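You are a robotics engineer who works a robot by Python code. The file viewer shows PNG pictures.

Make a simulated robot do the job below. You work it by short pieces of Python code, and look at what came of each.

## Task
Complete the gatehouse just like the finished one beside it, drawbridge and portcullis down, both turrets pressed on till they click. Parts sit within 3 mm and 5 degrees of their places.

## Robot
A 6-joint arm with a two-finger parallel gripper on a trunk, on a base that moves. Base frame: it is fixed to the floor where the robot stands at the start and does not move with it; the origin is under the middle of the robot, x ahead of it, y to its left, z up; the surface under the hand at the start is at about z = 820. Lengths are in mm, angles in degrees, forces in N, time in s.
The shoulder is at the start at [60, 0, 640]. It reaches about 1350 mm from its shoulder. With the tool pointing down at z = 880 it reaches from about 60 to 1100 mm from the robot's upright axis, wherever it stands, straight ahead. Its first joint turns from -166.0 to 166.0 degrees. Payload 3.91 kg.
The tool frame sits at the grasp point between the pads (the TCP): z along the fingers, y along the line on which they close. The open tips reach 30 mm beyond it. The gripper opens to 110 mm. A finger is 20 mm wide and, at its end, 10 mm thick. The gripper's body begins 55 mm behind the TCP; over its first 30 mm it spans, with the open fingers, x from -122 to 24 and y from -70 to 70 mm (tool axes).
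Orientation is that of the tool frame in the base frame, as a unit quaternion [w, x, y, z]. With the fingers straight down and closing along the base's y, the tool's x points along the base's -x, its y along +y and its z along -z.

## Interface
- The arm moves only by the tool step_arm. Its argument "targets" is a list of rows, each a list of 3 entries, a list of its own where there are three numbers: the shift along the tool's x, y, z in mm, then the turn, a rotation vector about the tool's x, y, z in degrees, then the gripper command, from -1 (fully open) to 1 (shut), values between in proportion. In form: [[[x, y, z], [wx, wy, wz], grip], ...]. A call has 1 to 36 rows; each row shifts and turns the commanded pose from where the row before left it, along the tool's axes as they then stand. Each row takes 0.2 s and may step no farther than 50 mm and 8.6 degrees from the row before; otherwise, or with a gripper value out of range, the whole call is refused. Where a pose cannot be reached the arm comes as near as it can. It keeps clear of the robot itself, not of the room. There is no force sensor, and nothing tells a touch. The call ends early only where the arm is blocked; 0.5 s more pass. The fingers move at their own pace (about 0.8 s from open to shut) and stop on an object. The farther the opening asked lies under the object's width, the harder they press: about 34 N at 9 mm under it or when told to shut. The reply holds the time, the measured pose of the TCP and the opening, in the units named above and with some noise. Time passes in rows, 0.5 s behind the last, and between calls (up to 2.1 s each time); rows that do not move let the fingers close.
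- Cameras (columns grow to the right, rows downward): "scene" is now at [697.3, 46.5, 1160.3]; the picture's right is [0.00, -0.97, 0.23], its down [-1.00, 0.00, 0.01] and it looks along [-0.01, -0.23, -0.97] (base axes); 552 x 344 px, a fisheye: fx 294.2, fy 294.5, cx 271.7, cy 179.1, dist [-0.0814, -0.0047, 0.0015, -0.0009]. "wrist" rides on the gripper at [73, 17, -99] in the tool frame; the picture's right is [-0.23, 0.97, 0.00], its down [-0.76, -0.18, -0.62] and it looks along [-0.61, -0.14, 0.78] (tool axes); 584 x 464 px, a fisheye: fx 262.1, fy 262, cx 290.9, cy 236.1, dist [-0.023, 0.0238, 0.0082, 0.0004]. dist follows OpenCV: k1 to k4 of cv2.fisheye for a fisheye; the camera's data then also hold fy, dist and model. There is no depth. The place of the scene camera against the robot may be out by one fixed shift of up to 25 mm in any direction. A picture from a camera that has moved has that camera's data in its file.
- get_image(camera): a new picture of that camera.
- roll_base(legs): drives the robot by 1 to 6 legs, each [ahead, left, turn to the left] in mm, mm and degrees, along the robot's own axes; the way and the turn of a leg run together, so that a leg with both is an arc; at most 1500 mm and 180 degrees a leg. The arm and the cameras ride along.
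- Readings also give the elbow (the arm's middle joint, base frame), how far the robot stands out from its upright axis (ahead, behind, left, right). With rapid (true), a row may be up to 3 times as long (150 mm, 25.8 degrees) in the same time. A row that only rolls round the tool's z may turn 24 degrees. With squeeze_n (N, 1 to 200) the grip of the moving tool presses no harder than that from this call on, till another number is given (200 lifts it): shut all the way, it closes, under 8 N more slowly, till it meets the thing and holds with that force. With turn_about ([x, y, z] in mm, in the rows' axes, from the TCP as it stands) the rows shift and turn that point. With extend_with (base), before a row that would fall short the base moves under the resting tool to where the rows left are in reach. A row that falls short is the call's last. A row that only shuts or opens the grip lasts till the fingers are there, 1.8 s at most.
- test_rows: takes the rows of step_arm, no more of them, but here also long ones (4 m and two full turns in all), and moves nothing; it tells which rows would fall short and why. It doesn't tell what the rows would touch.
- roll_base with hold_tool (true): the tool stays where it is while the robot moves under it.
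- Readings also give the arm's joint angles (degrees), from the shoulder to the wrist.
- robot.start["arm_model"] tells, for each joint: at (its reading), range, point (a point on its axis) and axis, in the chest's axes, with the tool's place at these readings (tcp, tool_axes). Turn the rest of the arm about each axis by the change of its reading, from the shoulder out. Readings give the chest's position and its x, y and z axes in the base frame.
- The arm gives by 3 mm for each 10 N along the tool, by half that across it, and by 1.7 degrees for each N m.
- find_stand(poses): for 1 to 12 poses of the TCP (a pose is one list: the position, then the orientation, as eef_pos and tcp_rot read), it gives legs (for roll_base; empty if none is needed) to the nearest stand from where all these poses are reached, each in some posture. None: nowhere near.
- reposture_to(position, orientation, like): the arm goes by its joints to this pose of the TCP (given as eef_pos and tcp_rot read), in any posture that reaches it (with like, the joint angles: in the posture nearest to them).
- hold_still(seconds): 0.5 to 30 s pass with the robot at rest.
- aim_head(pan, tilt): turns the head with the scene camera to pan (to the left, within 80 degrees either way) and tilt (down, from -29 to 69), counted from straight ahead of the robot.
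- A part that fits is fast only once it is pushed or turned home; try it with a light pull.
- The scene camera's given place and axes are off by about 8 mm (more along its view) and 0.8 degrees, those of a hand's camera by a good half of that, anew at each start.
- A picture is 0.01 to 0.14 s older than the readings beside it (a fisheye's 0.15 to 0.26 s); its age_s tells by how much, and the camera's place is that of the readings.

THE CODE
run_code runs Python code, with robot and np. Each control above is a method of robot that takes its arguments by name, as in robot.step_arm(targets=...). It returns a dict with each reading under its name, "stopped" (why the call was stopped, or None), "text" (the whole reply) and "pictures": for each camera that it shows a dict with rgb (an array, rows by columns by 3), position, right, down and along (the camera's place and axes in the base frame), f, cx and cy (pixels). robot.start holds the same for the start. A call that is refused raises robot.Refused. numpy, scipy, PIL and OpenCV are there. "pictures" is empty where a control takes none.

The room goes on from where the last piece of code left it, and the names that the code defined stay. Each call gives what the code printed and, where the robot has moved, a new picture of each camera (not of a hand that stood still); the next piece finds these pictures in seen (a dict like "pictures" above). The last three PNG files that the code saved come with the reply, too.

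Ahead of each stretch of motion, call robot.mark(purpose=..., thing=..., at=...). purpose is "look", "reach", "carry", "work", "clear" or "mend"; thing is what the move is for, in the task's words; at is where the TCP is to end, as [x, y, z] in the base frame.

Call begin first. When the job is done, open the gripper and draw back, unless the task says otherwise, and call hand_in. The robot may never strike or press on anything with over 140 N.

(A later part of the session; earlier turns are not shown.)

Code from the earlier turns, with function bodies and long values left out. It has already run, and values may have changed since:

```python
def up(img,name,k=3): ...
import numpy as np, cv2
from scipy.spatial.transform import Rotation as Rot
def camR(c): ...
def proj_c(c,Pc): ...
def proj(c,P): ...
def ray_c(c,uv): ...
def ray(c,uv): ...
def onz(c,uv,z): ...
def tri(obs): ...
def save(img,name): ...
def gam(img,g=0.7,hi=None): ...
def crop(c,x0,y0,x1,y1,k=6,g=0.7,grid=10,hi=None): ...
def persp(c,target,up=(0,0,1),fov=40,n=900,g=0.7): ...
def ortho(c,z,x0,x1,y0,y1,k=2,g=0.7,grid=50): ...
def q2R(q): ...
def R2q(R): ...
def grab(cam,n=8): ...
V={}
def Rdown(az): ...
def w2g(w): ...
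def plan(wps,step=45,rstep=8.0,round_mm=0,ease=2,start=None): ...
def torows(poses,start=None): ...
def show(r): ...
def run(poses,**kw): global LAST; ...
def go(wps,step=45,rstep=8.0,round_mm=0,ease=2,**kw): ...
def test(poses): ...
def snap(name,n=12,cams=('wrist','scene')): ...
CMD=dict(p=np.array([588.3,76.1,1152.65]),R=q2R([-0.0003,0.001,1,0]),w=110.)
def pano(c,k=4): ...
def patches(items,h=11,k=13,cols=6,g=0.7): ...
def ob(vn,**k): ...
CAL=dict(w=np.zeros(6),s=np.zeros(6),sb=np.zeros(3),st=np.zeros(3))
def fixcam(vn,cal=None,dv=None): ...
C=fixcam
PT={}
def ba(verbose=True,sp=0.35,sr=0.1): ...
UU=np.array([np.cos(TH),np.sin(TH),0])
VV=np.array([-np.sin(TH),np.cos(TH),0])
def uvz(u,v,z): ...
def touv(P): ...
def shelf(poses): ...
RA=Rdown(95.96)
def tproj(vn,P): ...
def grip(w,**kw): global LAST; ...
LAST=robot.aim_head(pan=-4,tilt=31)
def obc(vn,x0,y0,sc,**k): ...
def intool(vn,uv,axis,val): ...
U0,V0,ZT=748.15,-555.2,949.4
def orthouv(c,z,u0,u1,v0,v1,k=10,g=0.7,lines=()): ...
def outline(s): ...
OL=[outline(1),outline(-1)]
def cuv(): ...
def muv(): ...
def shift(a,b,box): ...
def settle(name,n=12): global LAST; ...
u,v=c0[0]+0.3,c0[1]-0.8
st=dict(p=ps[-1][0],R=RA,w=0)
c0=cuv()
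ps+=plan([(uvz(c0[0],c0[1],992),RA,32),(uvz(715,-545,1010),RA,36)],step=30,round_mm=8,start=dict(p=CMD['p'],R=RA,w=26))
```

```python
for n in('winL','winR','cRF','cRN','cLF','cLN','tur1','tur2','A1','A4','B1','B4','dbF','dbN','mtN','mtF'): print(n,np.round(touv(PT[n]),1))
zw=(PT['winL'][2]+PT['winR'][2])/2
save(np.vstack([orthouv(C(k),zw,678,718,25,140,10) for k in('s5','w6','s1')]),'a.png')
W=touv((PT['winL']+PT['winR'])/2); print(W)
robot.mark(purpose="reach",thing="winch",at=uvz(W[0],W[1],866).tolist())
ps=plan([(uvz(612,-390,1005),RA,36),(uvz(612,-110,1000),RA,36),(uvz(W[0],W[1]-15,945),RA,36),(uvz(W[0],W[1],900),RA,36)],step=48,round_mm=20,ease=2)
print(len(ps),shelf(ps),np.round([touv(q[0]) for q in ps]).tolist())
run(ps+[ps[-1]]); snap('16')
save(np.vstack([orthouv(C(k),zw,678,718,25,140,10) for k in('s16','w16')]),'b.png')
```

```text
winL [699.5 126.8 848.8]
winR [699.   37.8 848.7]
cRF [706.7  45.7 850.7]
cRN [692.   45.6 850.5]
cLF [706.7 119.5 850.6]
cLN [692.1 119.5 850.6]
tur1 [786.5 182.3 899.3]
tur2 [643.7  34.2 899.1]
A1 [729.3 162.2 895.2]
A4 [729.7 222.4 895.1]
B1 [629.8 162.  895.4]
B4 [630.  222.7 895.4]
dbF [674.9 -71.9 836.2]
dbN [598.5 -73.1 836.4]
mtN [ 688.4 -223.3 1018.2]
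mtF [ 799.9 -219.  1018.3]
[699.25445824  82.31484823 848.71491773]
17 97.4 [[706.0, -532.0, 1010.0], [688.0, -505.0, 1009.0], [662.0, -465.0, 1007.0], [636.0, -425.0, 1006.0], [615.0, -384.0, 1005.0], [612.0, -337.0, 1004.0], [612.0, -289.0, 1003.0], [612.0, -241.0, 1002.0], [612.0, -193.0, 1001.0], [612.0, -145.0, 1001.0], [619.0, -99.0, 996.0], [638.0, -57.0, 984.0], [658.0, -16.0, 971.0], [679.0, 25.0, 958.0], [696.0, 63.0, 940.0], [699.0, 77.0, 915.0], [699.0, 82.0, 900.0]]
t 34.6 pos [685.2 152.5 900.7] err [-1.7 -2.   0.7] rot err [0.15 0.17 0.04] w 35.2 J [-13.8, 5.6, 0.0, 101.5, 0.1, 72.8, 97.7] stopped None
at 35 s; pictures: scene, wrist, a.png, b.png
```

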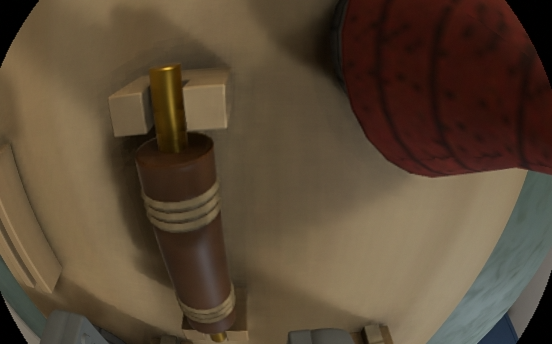

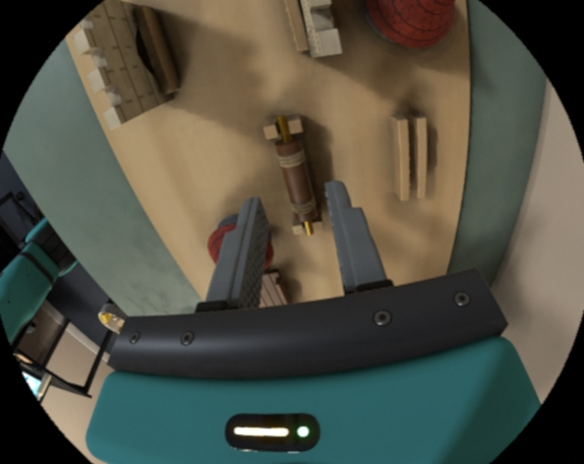

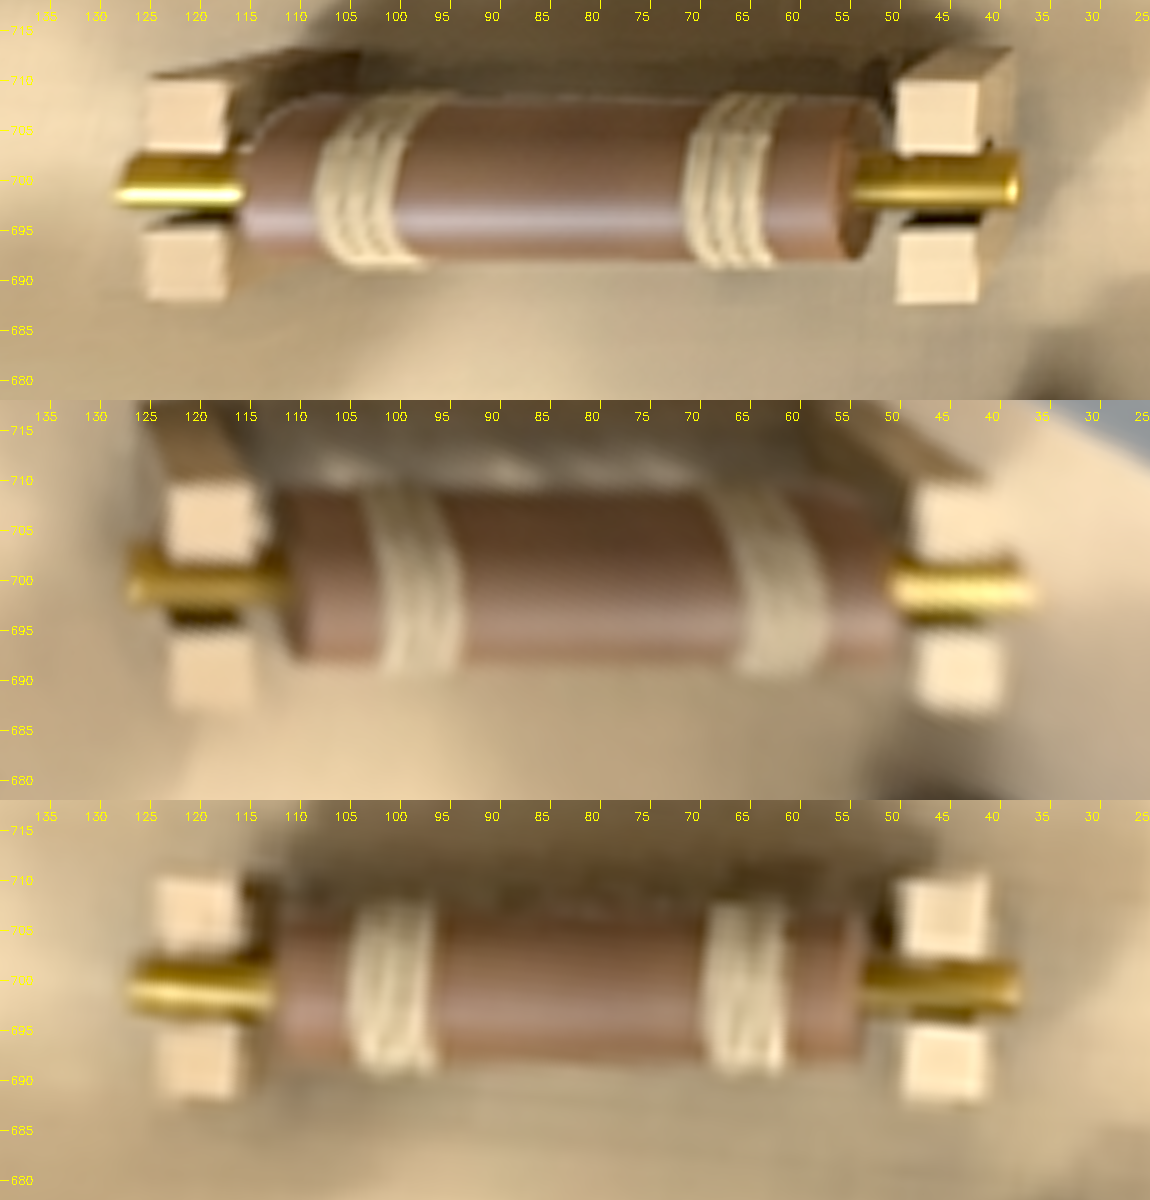

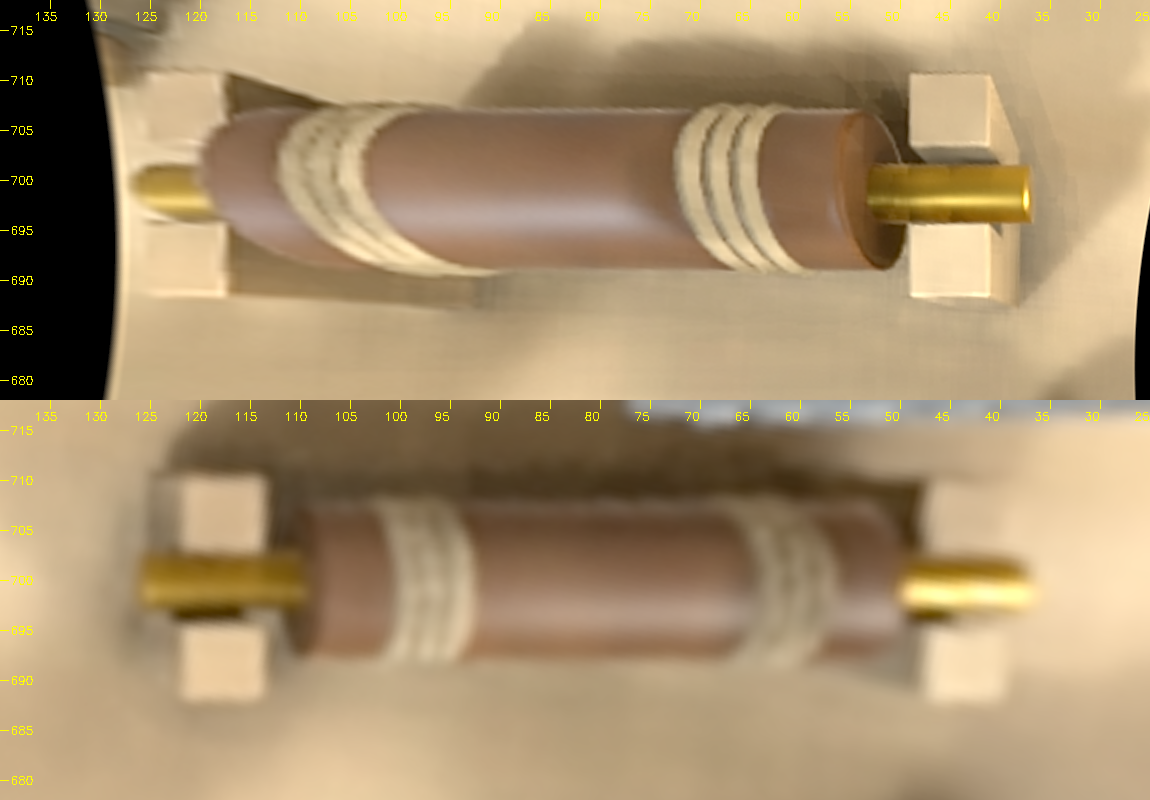

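```python
def Craw(vn): return fixcam(vn,CAL,np.zeros(6))
def toolcam(names):
    ts=[V[k]['Rt'].T@(Craw(k)['position']-V[k]['tcp']) for k in names]; Rs=[V[k]['Rt'].T@camR(Craw(k)) for k in names]
    return np.mean(ts,0),Rot.from_matrix(Rs).mean().as_matrix(),np.std(ts,0)
def Cc(vn):
    c=V[vn]
    if vn[0]=='w': t,R,_=toolcam([k for k in V if k[0]=='w' and k not in('w1','w3','w4','w9','w13')])
    else:
        ks=[k for k in V if k[0]=='s' and np.abs(np.array(V[k]['head'])-c['head']).max()<0.35]
        ts=[V[k]['Rt'].T@(Craw(k)['position']-CAL['sb']-V[k]['tcp']) for k in ks]
        t=np.mean(ts,0)+c['cmd']['R'].T@CAL['sb']; R=toolcam(ks)[1]
    o=dict(c); o['position']=c['cmd']['p']+c['cmd']['R']@t; o['right'],o['down'],o['along']=(c['cmd']['R']@R).T
    o['tcp']=c['cmd']['p']; o['Rt']=c['cmd']['R']; return o
print(toolcam([k for k in V if k[0]=='w']))
for k in('w10','w11','w13','w14','w15','w16','s10','s11','s13','s15','s16'): print(k,np.round(touv(Cc(k)['position']-C(k)['position']),2))
save(np.vstack([orthouv(Cc(k),zw,685,713,25,140,10) for k in('s16','w16')]),'a.png')
save(np.vstack([orthouv(Cc(k),ZT,730,767,-620,-470,8,lines=OL) for k in('w13','s13','w14','w15','s15')]),'b.png')
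```

```text
(array([ 74.27252806,  17.17540856, -99.48571221]), array([[-0.23132046, -0.75987203, -0.60752394],
       [ 0.97282648, -0.17426268, -0.15245051],
       [ 0.00997413, -0.6262803 ,  0.77953416]]), array([0.96371468, 0.62835192, 0.68265003]))
w10 [ 1.95  0.7  -0.08]
w11 [0.89 1.6  0.46]
w13 [ 0.84 -1.2   1.16]
w14 [ 0.68  0.36 -1.64]
w15 [2.65 1.7  0.26]
w16 [ 1.35  0.72 -0.54]
s10 [1.71 1.21 1.31]
s11 [0.77 1.29 0.62]
s13 [1.02 0.47 0.62]
s15 [2.17 0.69 1.41]
s16 [ 1.28 -0.12 -0.49]
at 35 s; pictures: a.png, b.png
```

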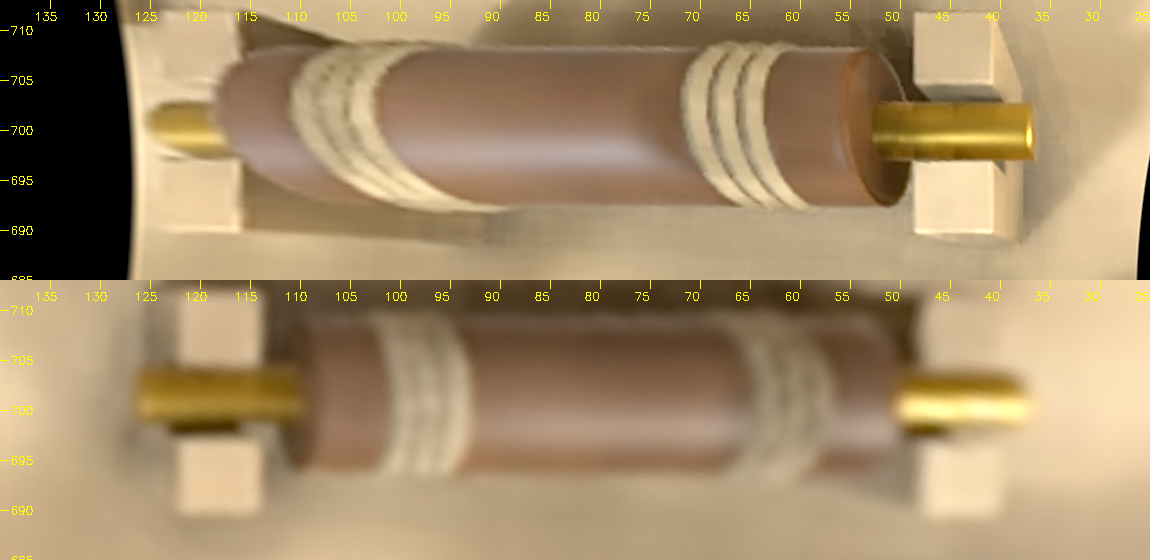

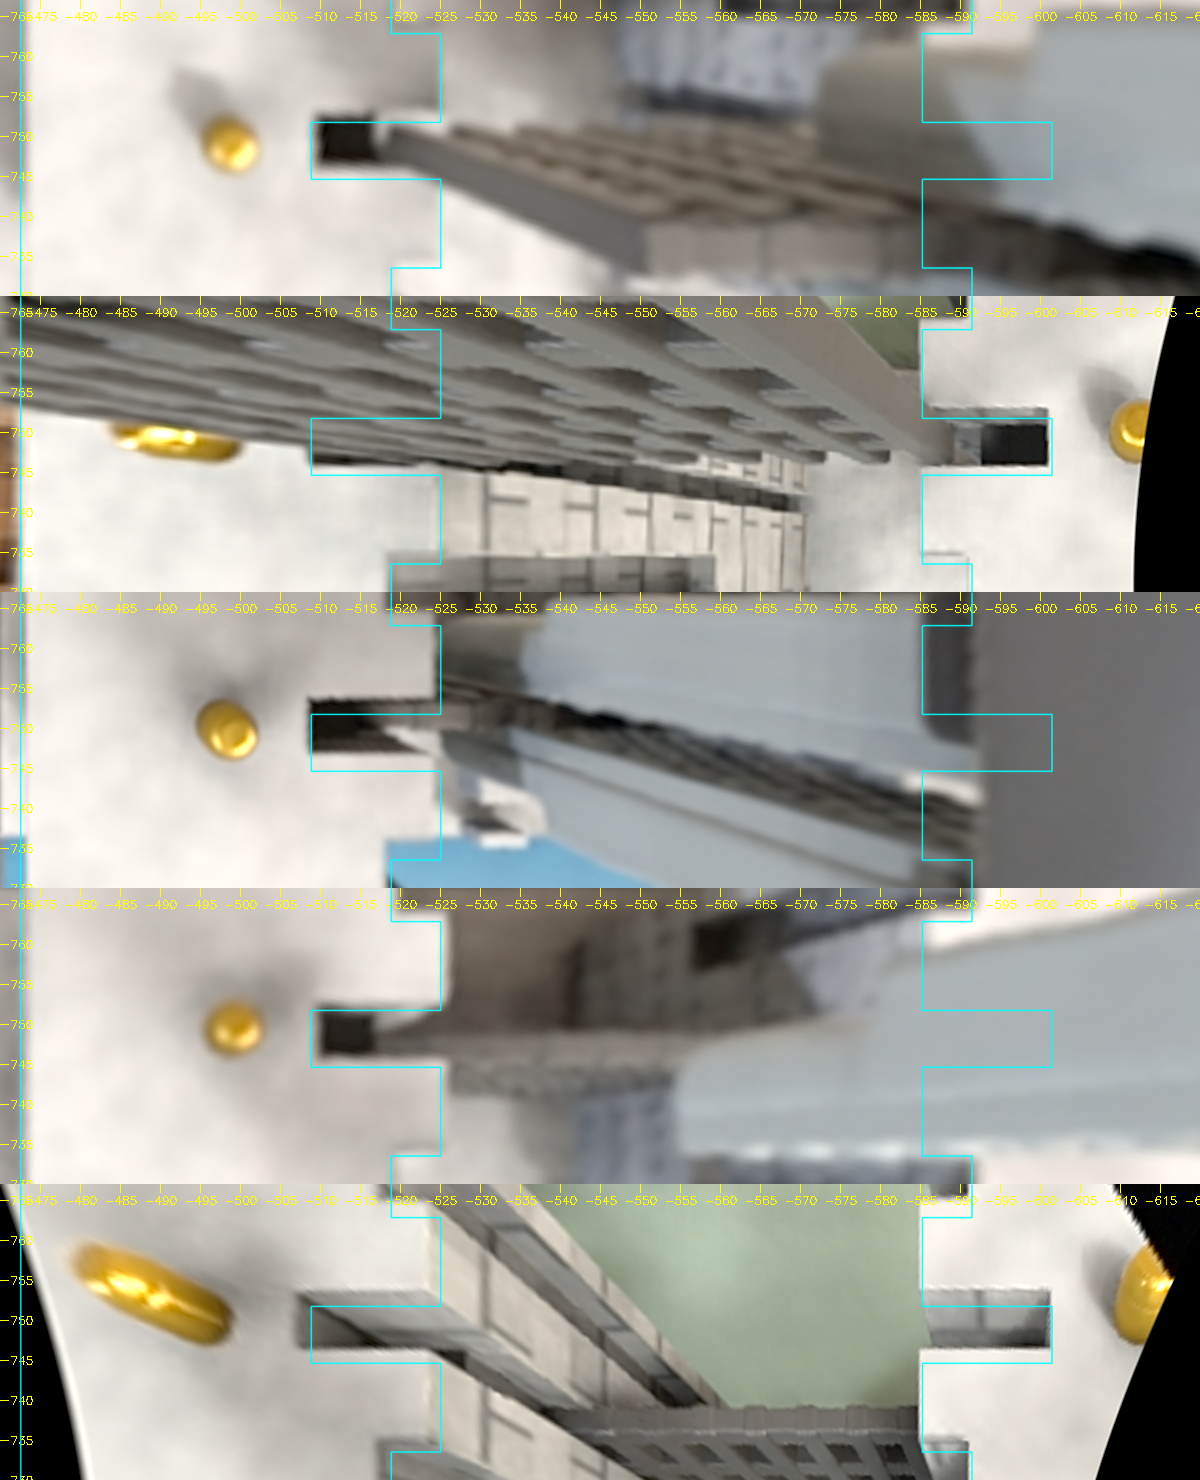

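```python
robot.mark(purpose="reach",thing="winch",at=uvz(700.5,81.3,866).tolist())
ps=plan([(uvz(700.5,81.3,885),RA,30),(uvz(700.5,81.3,866),RA,26)],step=14,round_mm=3,ease=1)
run(ps+[(ps[-1][0],RA,22)]); 
grip(0); settle('17')
save(np.hstack([crop(V['w17'],220,90,380,310,4,grid=20),crop(V['s17'],0,0,552,344,2,grid=50)[:,:1000].repeat(1,0)[:688] if False else np.zeros((880,1,3),np.uint8)]),'a.png')
```

```text
t 36.0 pos [685.8 151.9 866.5] err [-2.5 -1.7  0.5] rot err [-0.02  0.32  0.2 ] w 22.1 J [-13.7, 6.6, 0.0, 104.0, 0.1, 69.5, 97.6] stopped None
t 36.6 pos [686.2 153.6 867.8] err [-2.1  0.   1.8] rot err [-0.08 -0.09  0.12] w 14.3 J [-13.7, 6.4, 0.0, 104.1, 0.0, 69.2, 97.7] stopped None
t 37.1 pos [686.2 153.6 867.7] err [-2.1  0.   1.7] rot err [-0.08 -0.09  0.12] w 14.3 J [-13.7, 6.4, 0.0, 104.2, 0.0, 69.2, 97.7] stopped None
at 37 s; pictures: scene, wrist, a.png
```

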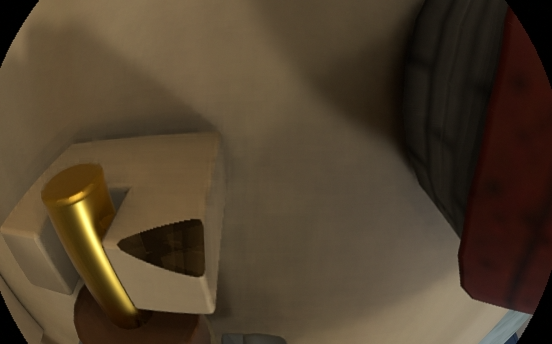

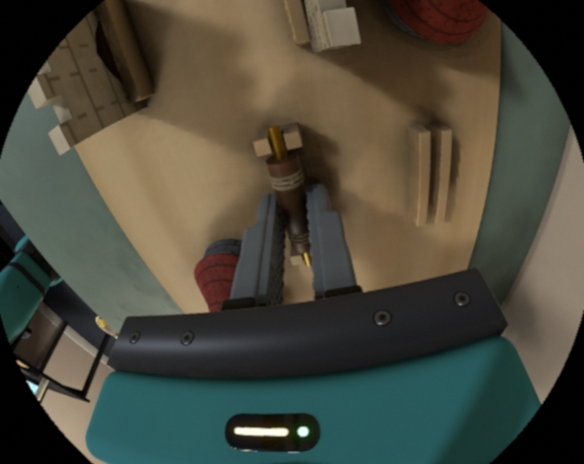

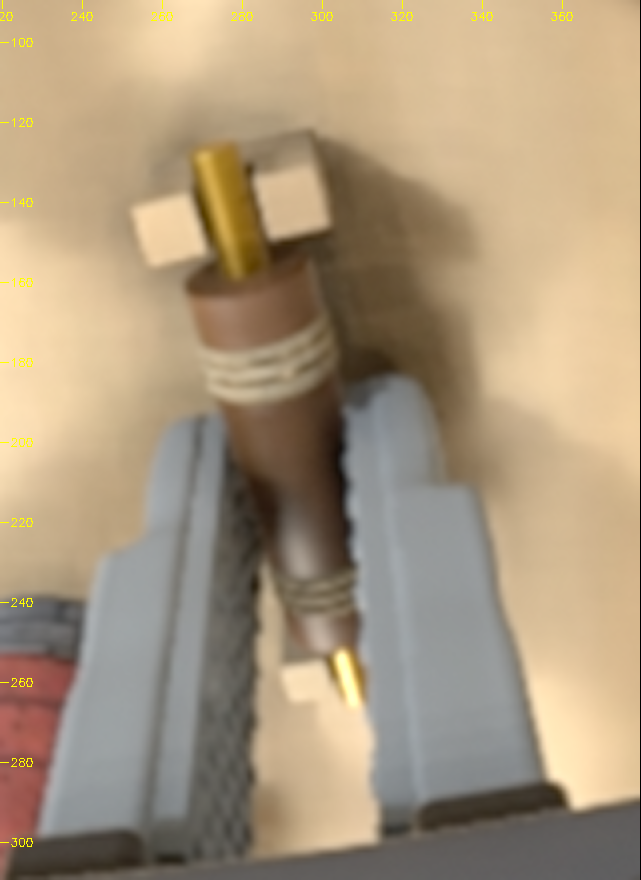

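```python
U0,V0=749.6,-555.2; OL=[outline(1),outline(-1)]
robot.mark(purpose="carry",thing="winch",at=uvz(U0,V0,959.5).tolist())
ps=plan([(uvz(700.5,81.3,925),RA,0),(uvz(665,-10,980),RA,0),(uvz(612,-110,1000),RA,0),(uvz(612,-380,1003),RA,0),(uvz(675,-535,1003),RA,0),(uvz(U0-4,V0,998),RA,0),(uvz(U0-0.3,V0,974),RA,0)],step=46,round_mm=13,ease=3)
print(len(ps),shelf(ps),np.round([touv(q[0]) for q in ps]).tolist())
run(ps+[ps[-1]]); snap('18')
save(np.vstack([orthouv(Cc(k),ZT,730,767,-620,-490,10,lines=OL) for k in('w18','s18')]),'a.png')
save(np.hstack([crop(V['w18'],240,90,340,290,5,grid=20),crop(V['s18'],0,100,250,300,5,grid=20)]),'b.png')
```

```text
21 106.0 [[700.0, 81.0, 877.0], [700.0, 81.0, 900.0], [697.0, 72.0, 929.0], [683.0, 37.0, 952.0], [668.0, -1.0, 974.0], [649.0, -40.0, 986.0], [628.0, -79.0, 994.0], [613.0, -121.0, 1000.0], [612.0, -166.0, 1001.0], [612.0, -212.0, 1001.0], [612.0, -257.0, 1002.0], [612.0, -303.0, 1002.0], [612.0, -349.0, 1003.0], [618.0, -393.0, 1003.0], [635.0, -435.0, 1003.0], [652.0, -478.0, 1003.0], [669.0, -520.0, 1003.0], [703.0, -543.0, 1001.0], [735.0, -552.0, 997.0], [747.0, -555.0, 984.0], [749.0, -555.0, 974.0]]
t 42.2 pos [ 801.4 -475.2  973.8] err [-1.5 -0.8 -0.2] rot err [ 0.09 -0.08  0.12] w 14.3 J [32.8, 29.0, 0.0, 60.9, 0.2, 89.8, 51.2] stopped None
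at 42 s; pictures: scene, wrist, a.png, b.png
```

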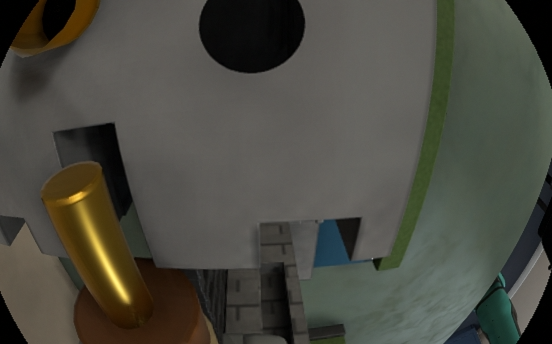

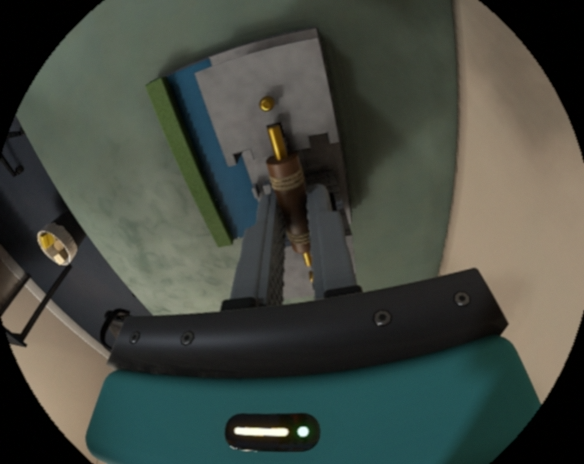

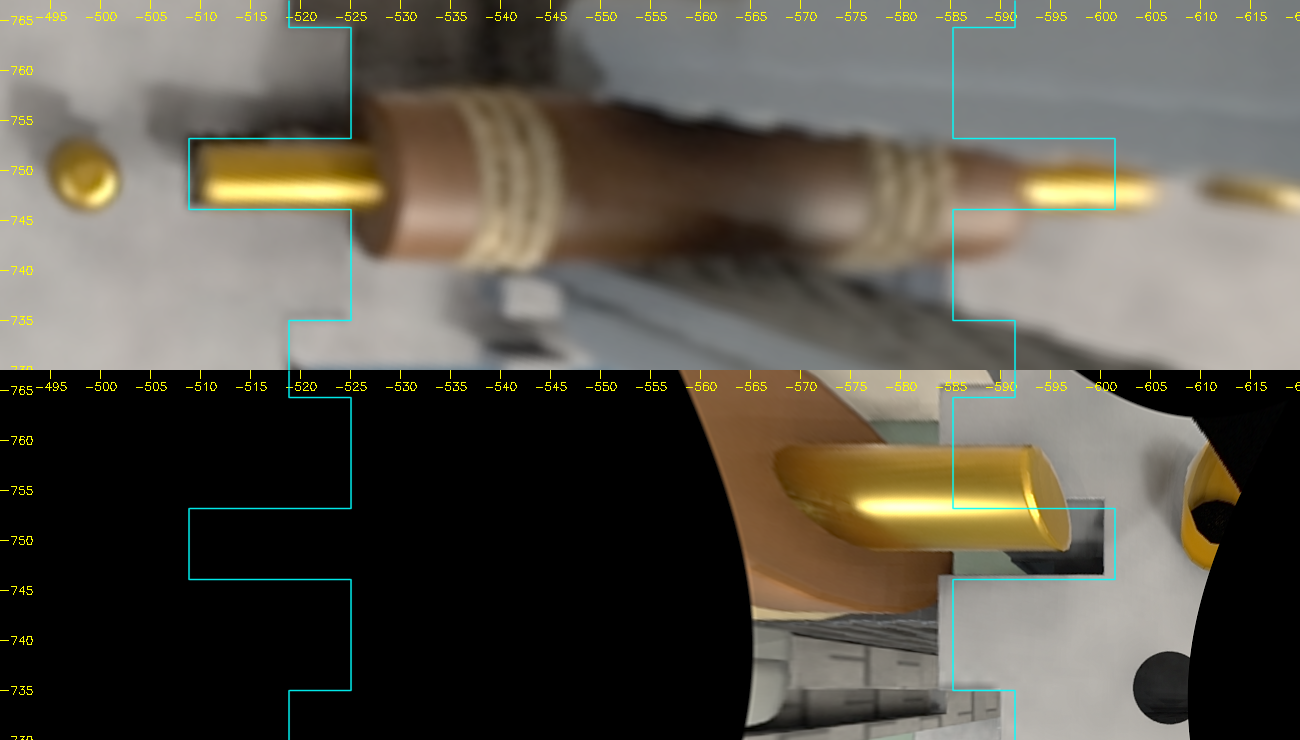

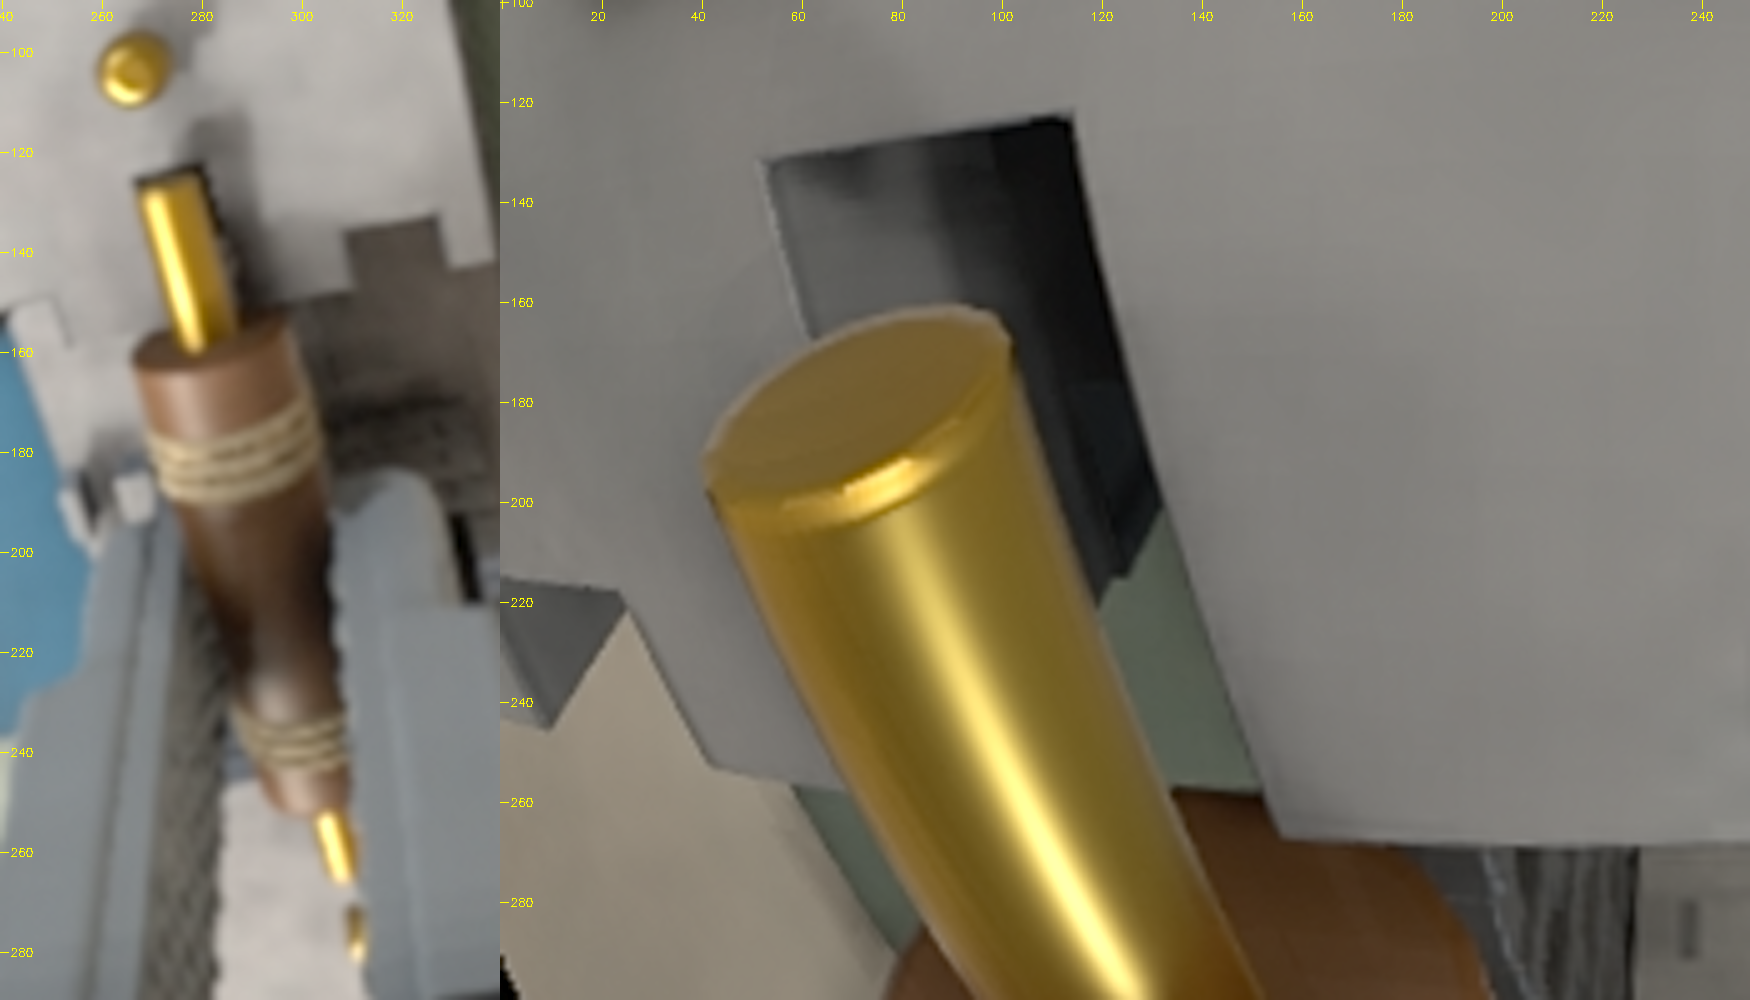

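```python
print(touv(Cc('s18')['position']),touv(Cc('w18')['position']))
c0=cuv(); u,v=c0[0]-0.2,c0[1]-1.3
ps=[(uvz(u,v,c0[2]-0.3),RA,0)]+plan([(uvz(u,v,962),RA,0)],step=4,ease=0,start=dict(p=uvz(u,v,c0[2]-0.3),R=RA,w=0))
run(ps+[ps[-1]]*2); snap('19')
save(np.vstack([orthouv(Cc(k),ZT,730,767,-620,-490,10,lines=OL) for k in('w19',)]),'a.png')
save(crop(V['w19'],220,90,360,300,6,grid=20),'b.png')
```

```text
[ 735.23775589 -606.90979519  969.91774858] [ 766.5140414  -480.94186714 1073.51575194]
t 43.5 pos [ 801.2 -476.5  963.2] err [-1.6 -0.8  1.2] rot err [ 0.18 -0.32  0.2 ] w 14.3 J [32.8, 28.8, 0.0, 62.3, 0.3, 88.5, 51.0] stopped None
at 44 s; pictures: scene, wrist, a.png, b.png
```

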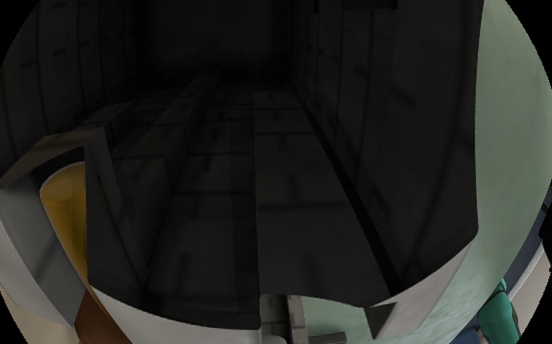

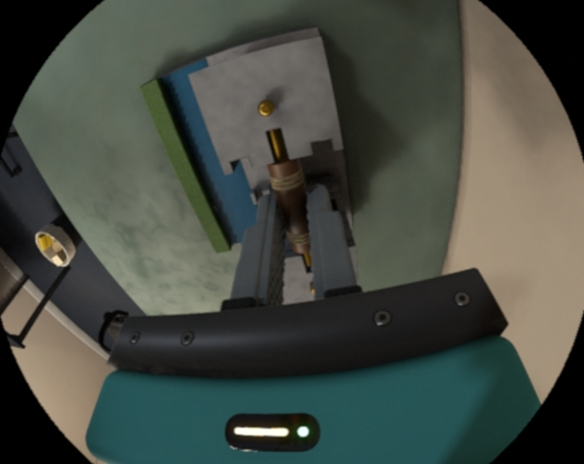

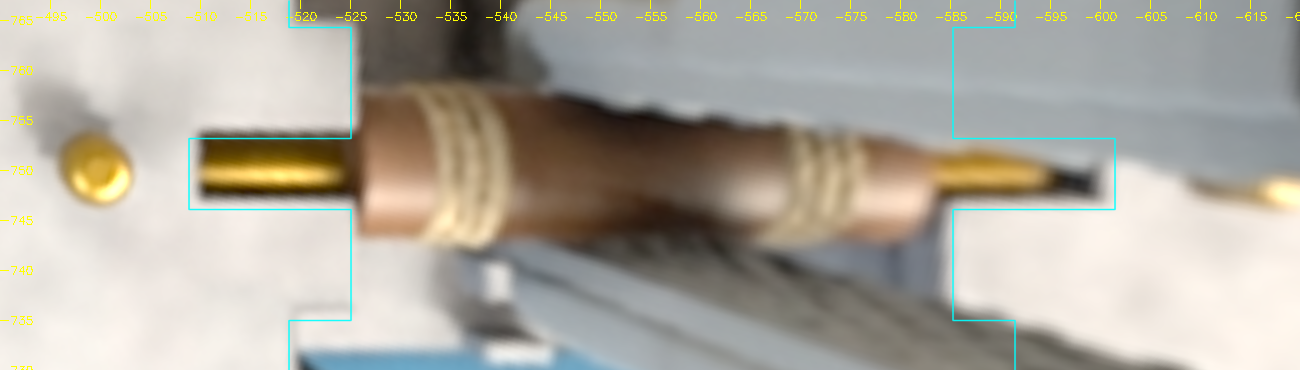

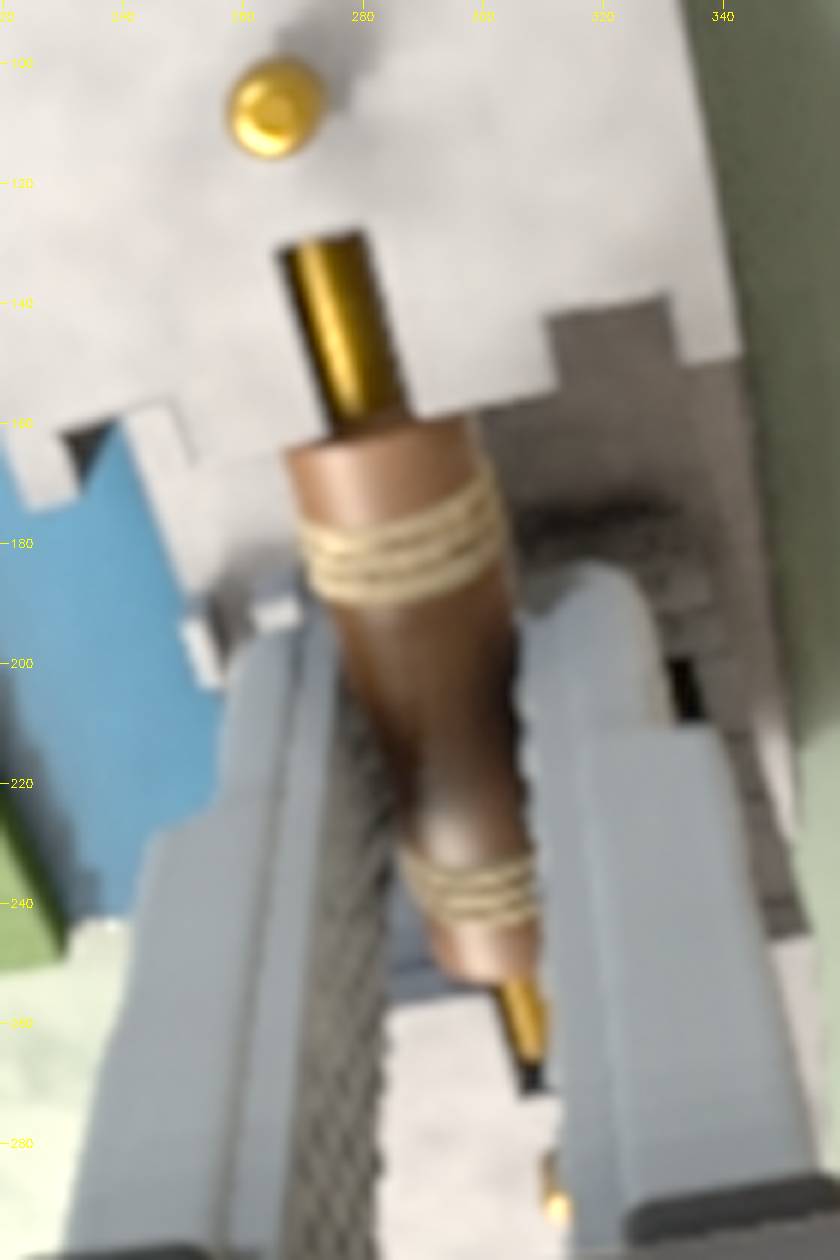

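```python
robot.mark(purpose="clear",thing="winch",at=uvz(725,-548,1005).tolist())
c0=cuv()
ps=[(CMD['p'],RA,20),(CMD['p'],RA,27)]
ps+=plan([(uvz(c0[0],c0[1],998),RA,32),(uvz(722,-548,1012),RA,34)],step=28,round_mm=6,start=dict(p=CMD['p'],R=RA,w=27))
run(ps+[ps[-1]]); snap('20')
def onv(c,uv,v):
    d=ray(c,uv); p=c['position']; return touv(p+d*(v-p@VV)/(d@VV))
def onu(c,uv,u):
    d=ray(c,uv); p=c['position']; return touv(p+d*(u-p@UU)/(d@UU))
print('slot bottom s15',[np.round(onv(Cc('s15'),uv,V0+30.1),1) for uv in((183,189.3),(202,190))],'floor',[np.round(onv(Cc('s15'),uv,V0+30.1),1) for uv in((177,150.5),(219,150.5))])
for uv in((380,328),(475,315),(833,250),(935,237)): print('w10',np.round(onv(C('w10'),(295+uv[0]/12-.5,135+uv[1]/12-.5),-585.3),1))
save(crop(V['s20'],0,0,400,344,4,grid=20),'a.png')
save(crop(V['s0'],340,10,480,200,7),'b.png')
```

```text
t 45.9 pos [ 773.9 -470.1 1010.9] err [-1.1 -0.  -1.1] rot err [ 0.41 -0.06 -0.28] w 33.8 J [33.5, 26.4, 0.0, 61.0, 0.3, 92.5, 50.8] stopped None
slot bottom s15 [array([ 734.2, -525.1,  893.6]), array([ 724.9, -525.1,  894.6])] floor [array([ 746.7, -525.1,  850.4]), array([ 720.6, -525.1,  853.3])]
w10 [ 724.4 -585.3  894.8]
w10 [ 732.4 -585.3  895.7]
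w10 [ 763.7 -585.3  894.6]
w10 [ 772.6 -585.3  895.1]
at 46 s; pictures: scene, wrist, a.png, b.png
```

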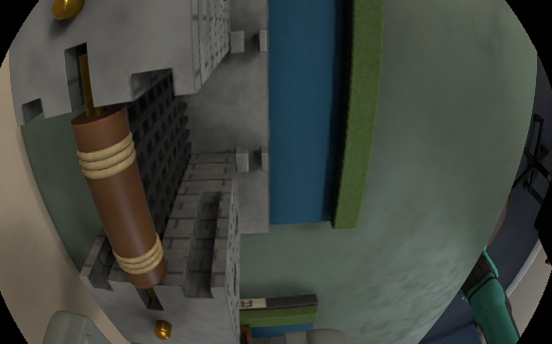

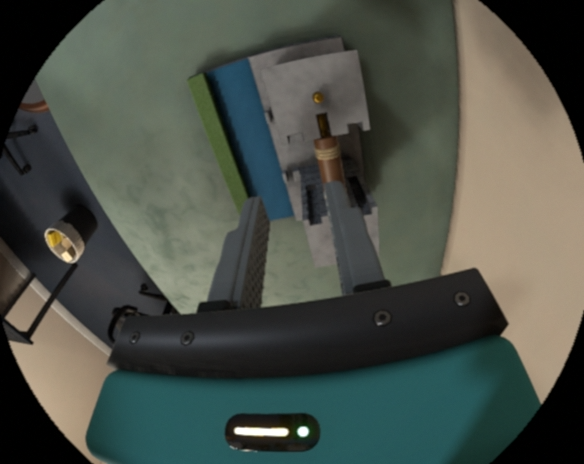

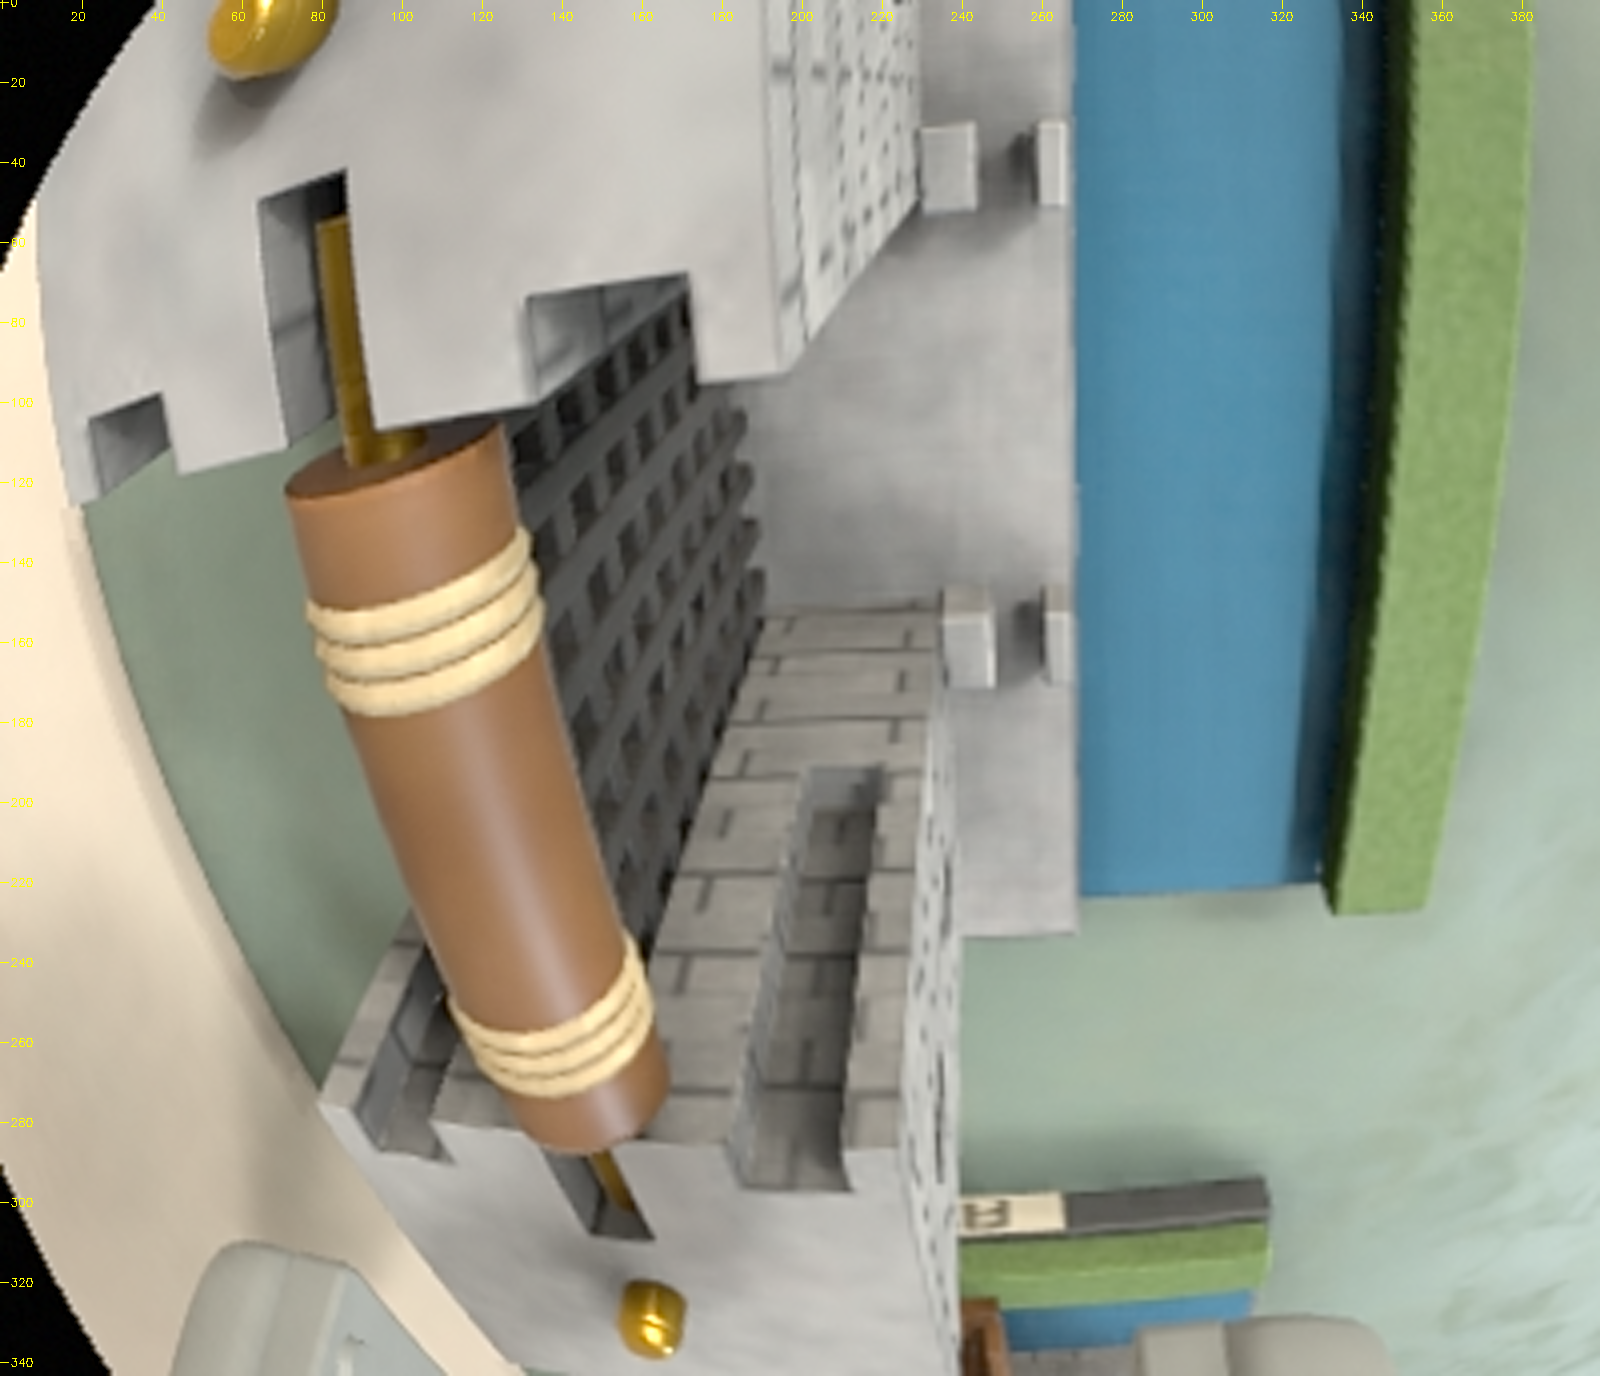

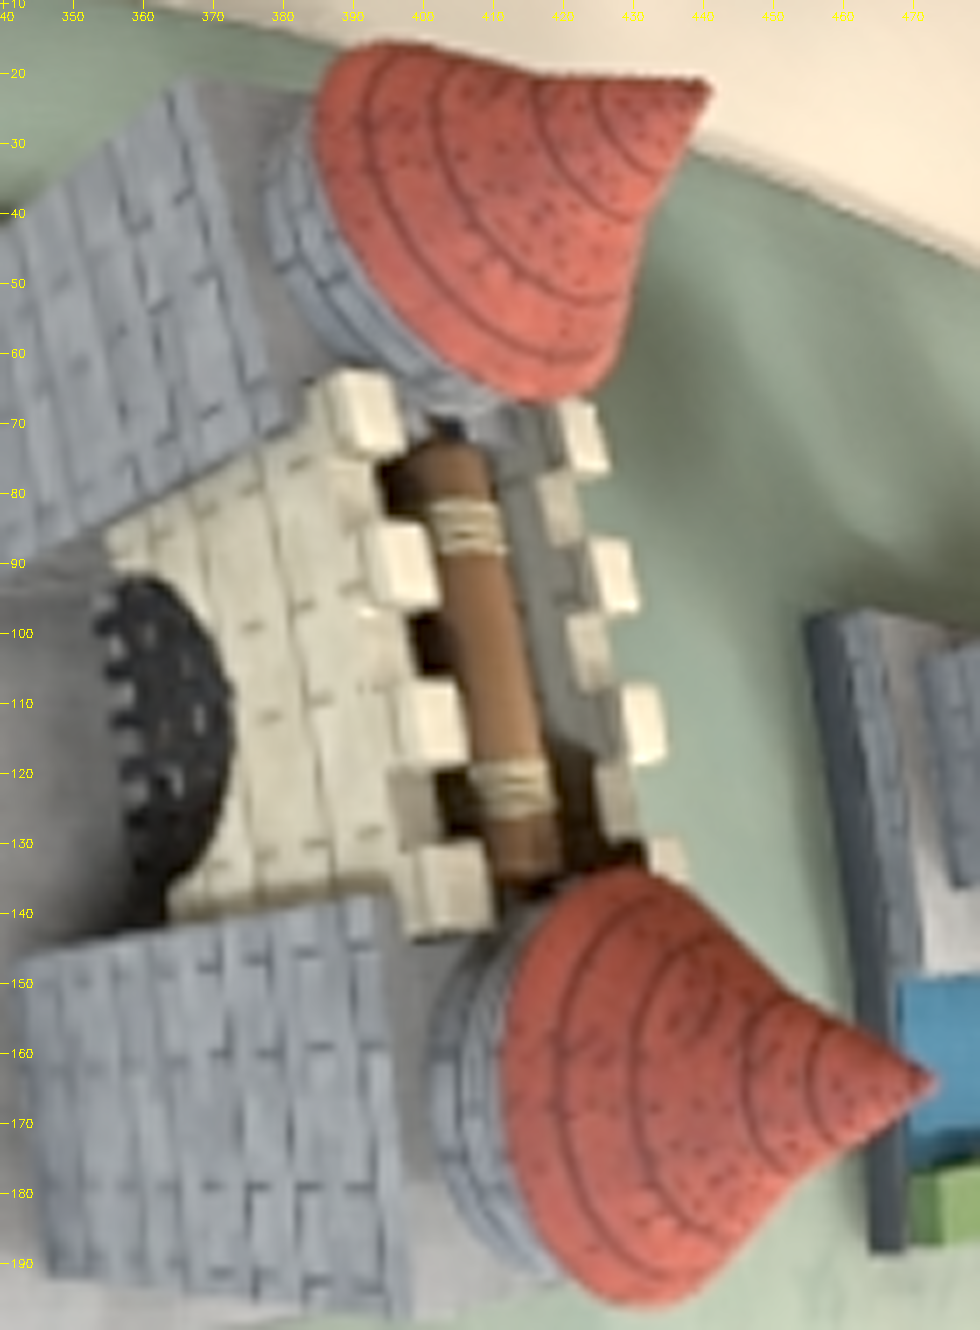

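```python
save(np.hstack([crop(V['w20'],225,185,285,255,10),crop(V['w20'],315,170,365,240,10)]),'a.png')
save(np.hstack([crop(V['s20'],35,300,115,344,10,g=1),crop(V['s20'],270,300,360,344,10,g=1)]),'b.png')
c=Cc('s20'); print(touv(c['position']))
for a,b in(((84.5,185),(142,185)),((99,240),(155,225))):
    an=[]
    for uv in(a,b):
        d=touv(ray(c,uv)); an.append(np.arctan2(d[0],-d[2]))
    m,h=np.mean(an),abs(an[0]-an[1])/2; p=touv(c['position'])
    D=(U0-p[0])/np.sin(m); print('by u: z',p[2]-D*np.cos(m),'r',D*np.sin(h),' by r=7.65: ',p[0]+7.65/np.sin(h)*np.sin(m),p[2]-7.65/np.sin(h)*np.cos(m))
save(np.vstack([orthouv(Cc(k),ZT,715,782,-620,-490,8,lines=OL) for k in('w20','s20')]),'c.png')
```

```text
[ 707.93774995 -599.60549019 1007.96230499]
by u: z 941.5715520332691 r 8.867502873716752  by r=7.65:  743.8797978315725 950.6869629516875
by u: z 943.0079476006546 r 10.109810932082574  by r=7.65:  739.4631874693301 958.8119462578394
at 46 s; pictures: a.png, b.png, c.png
```

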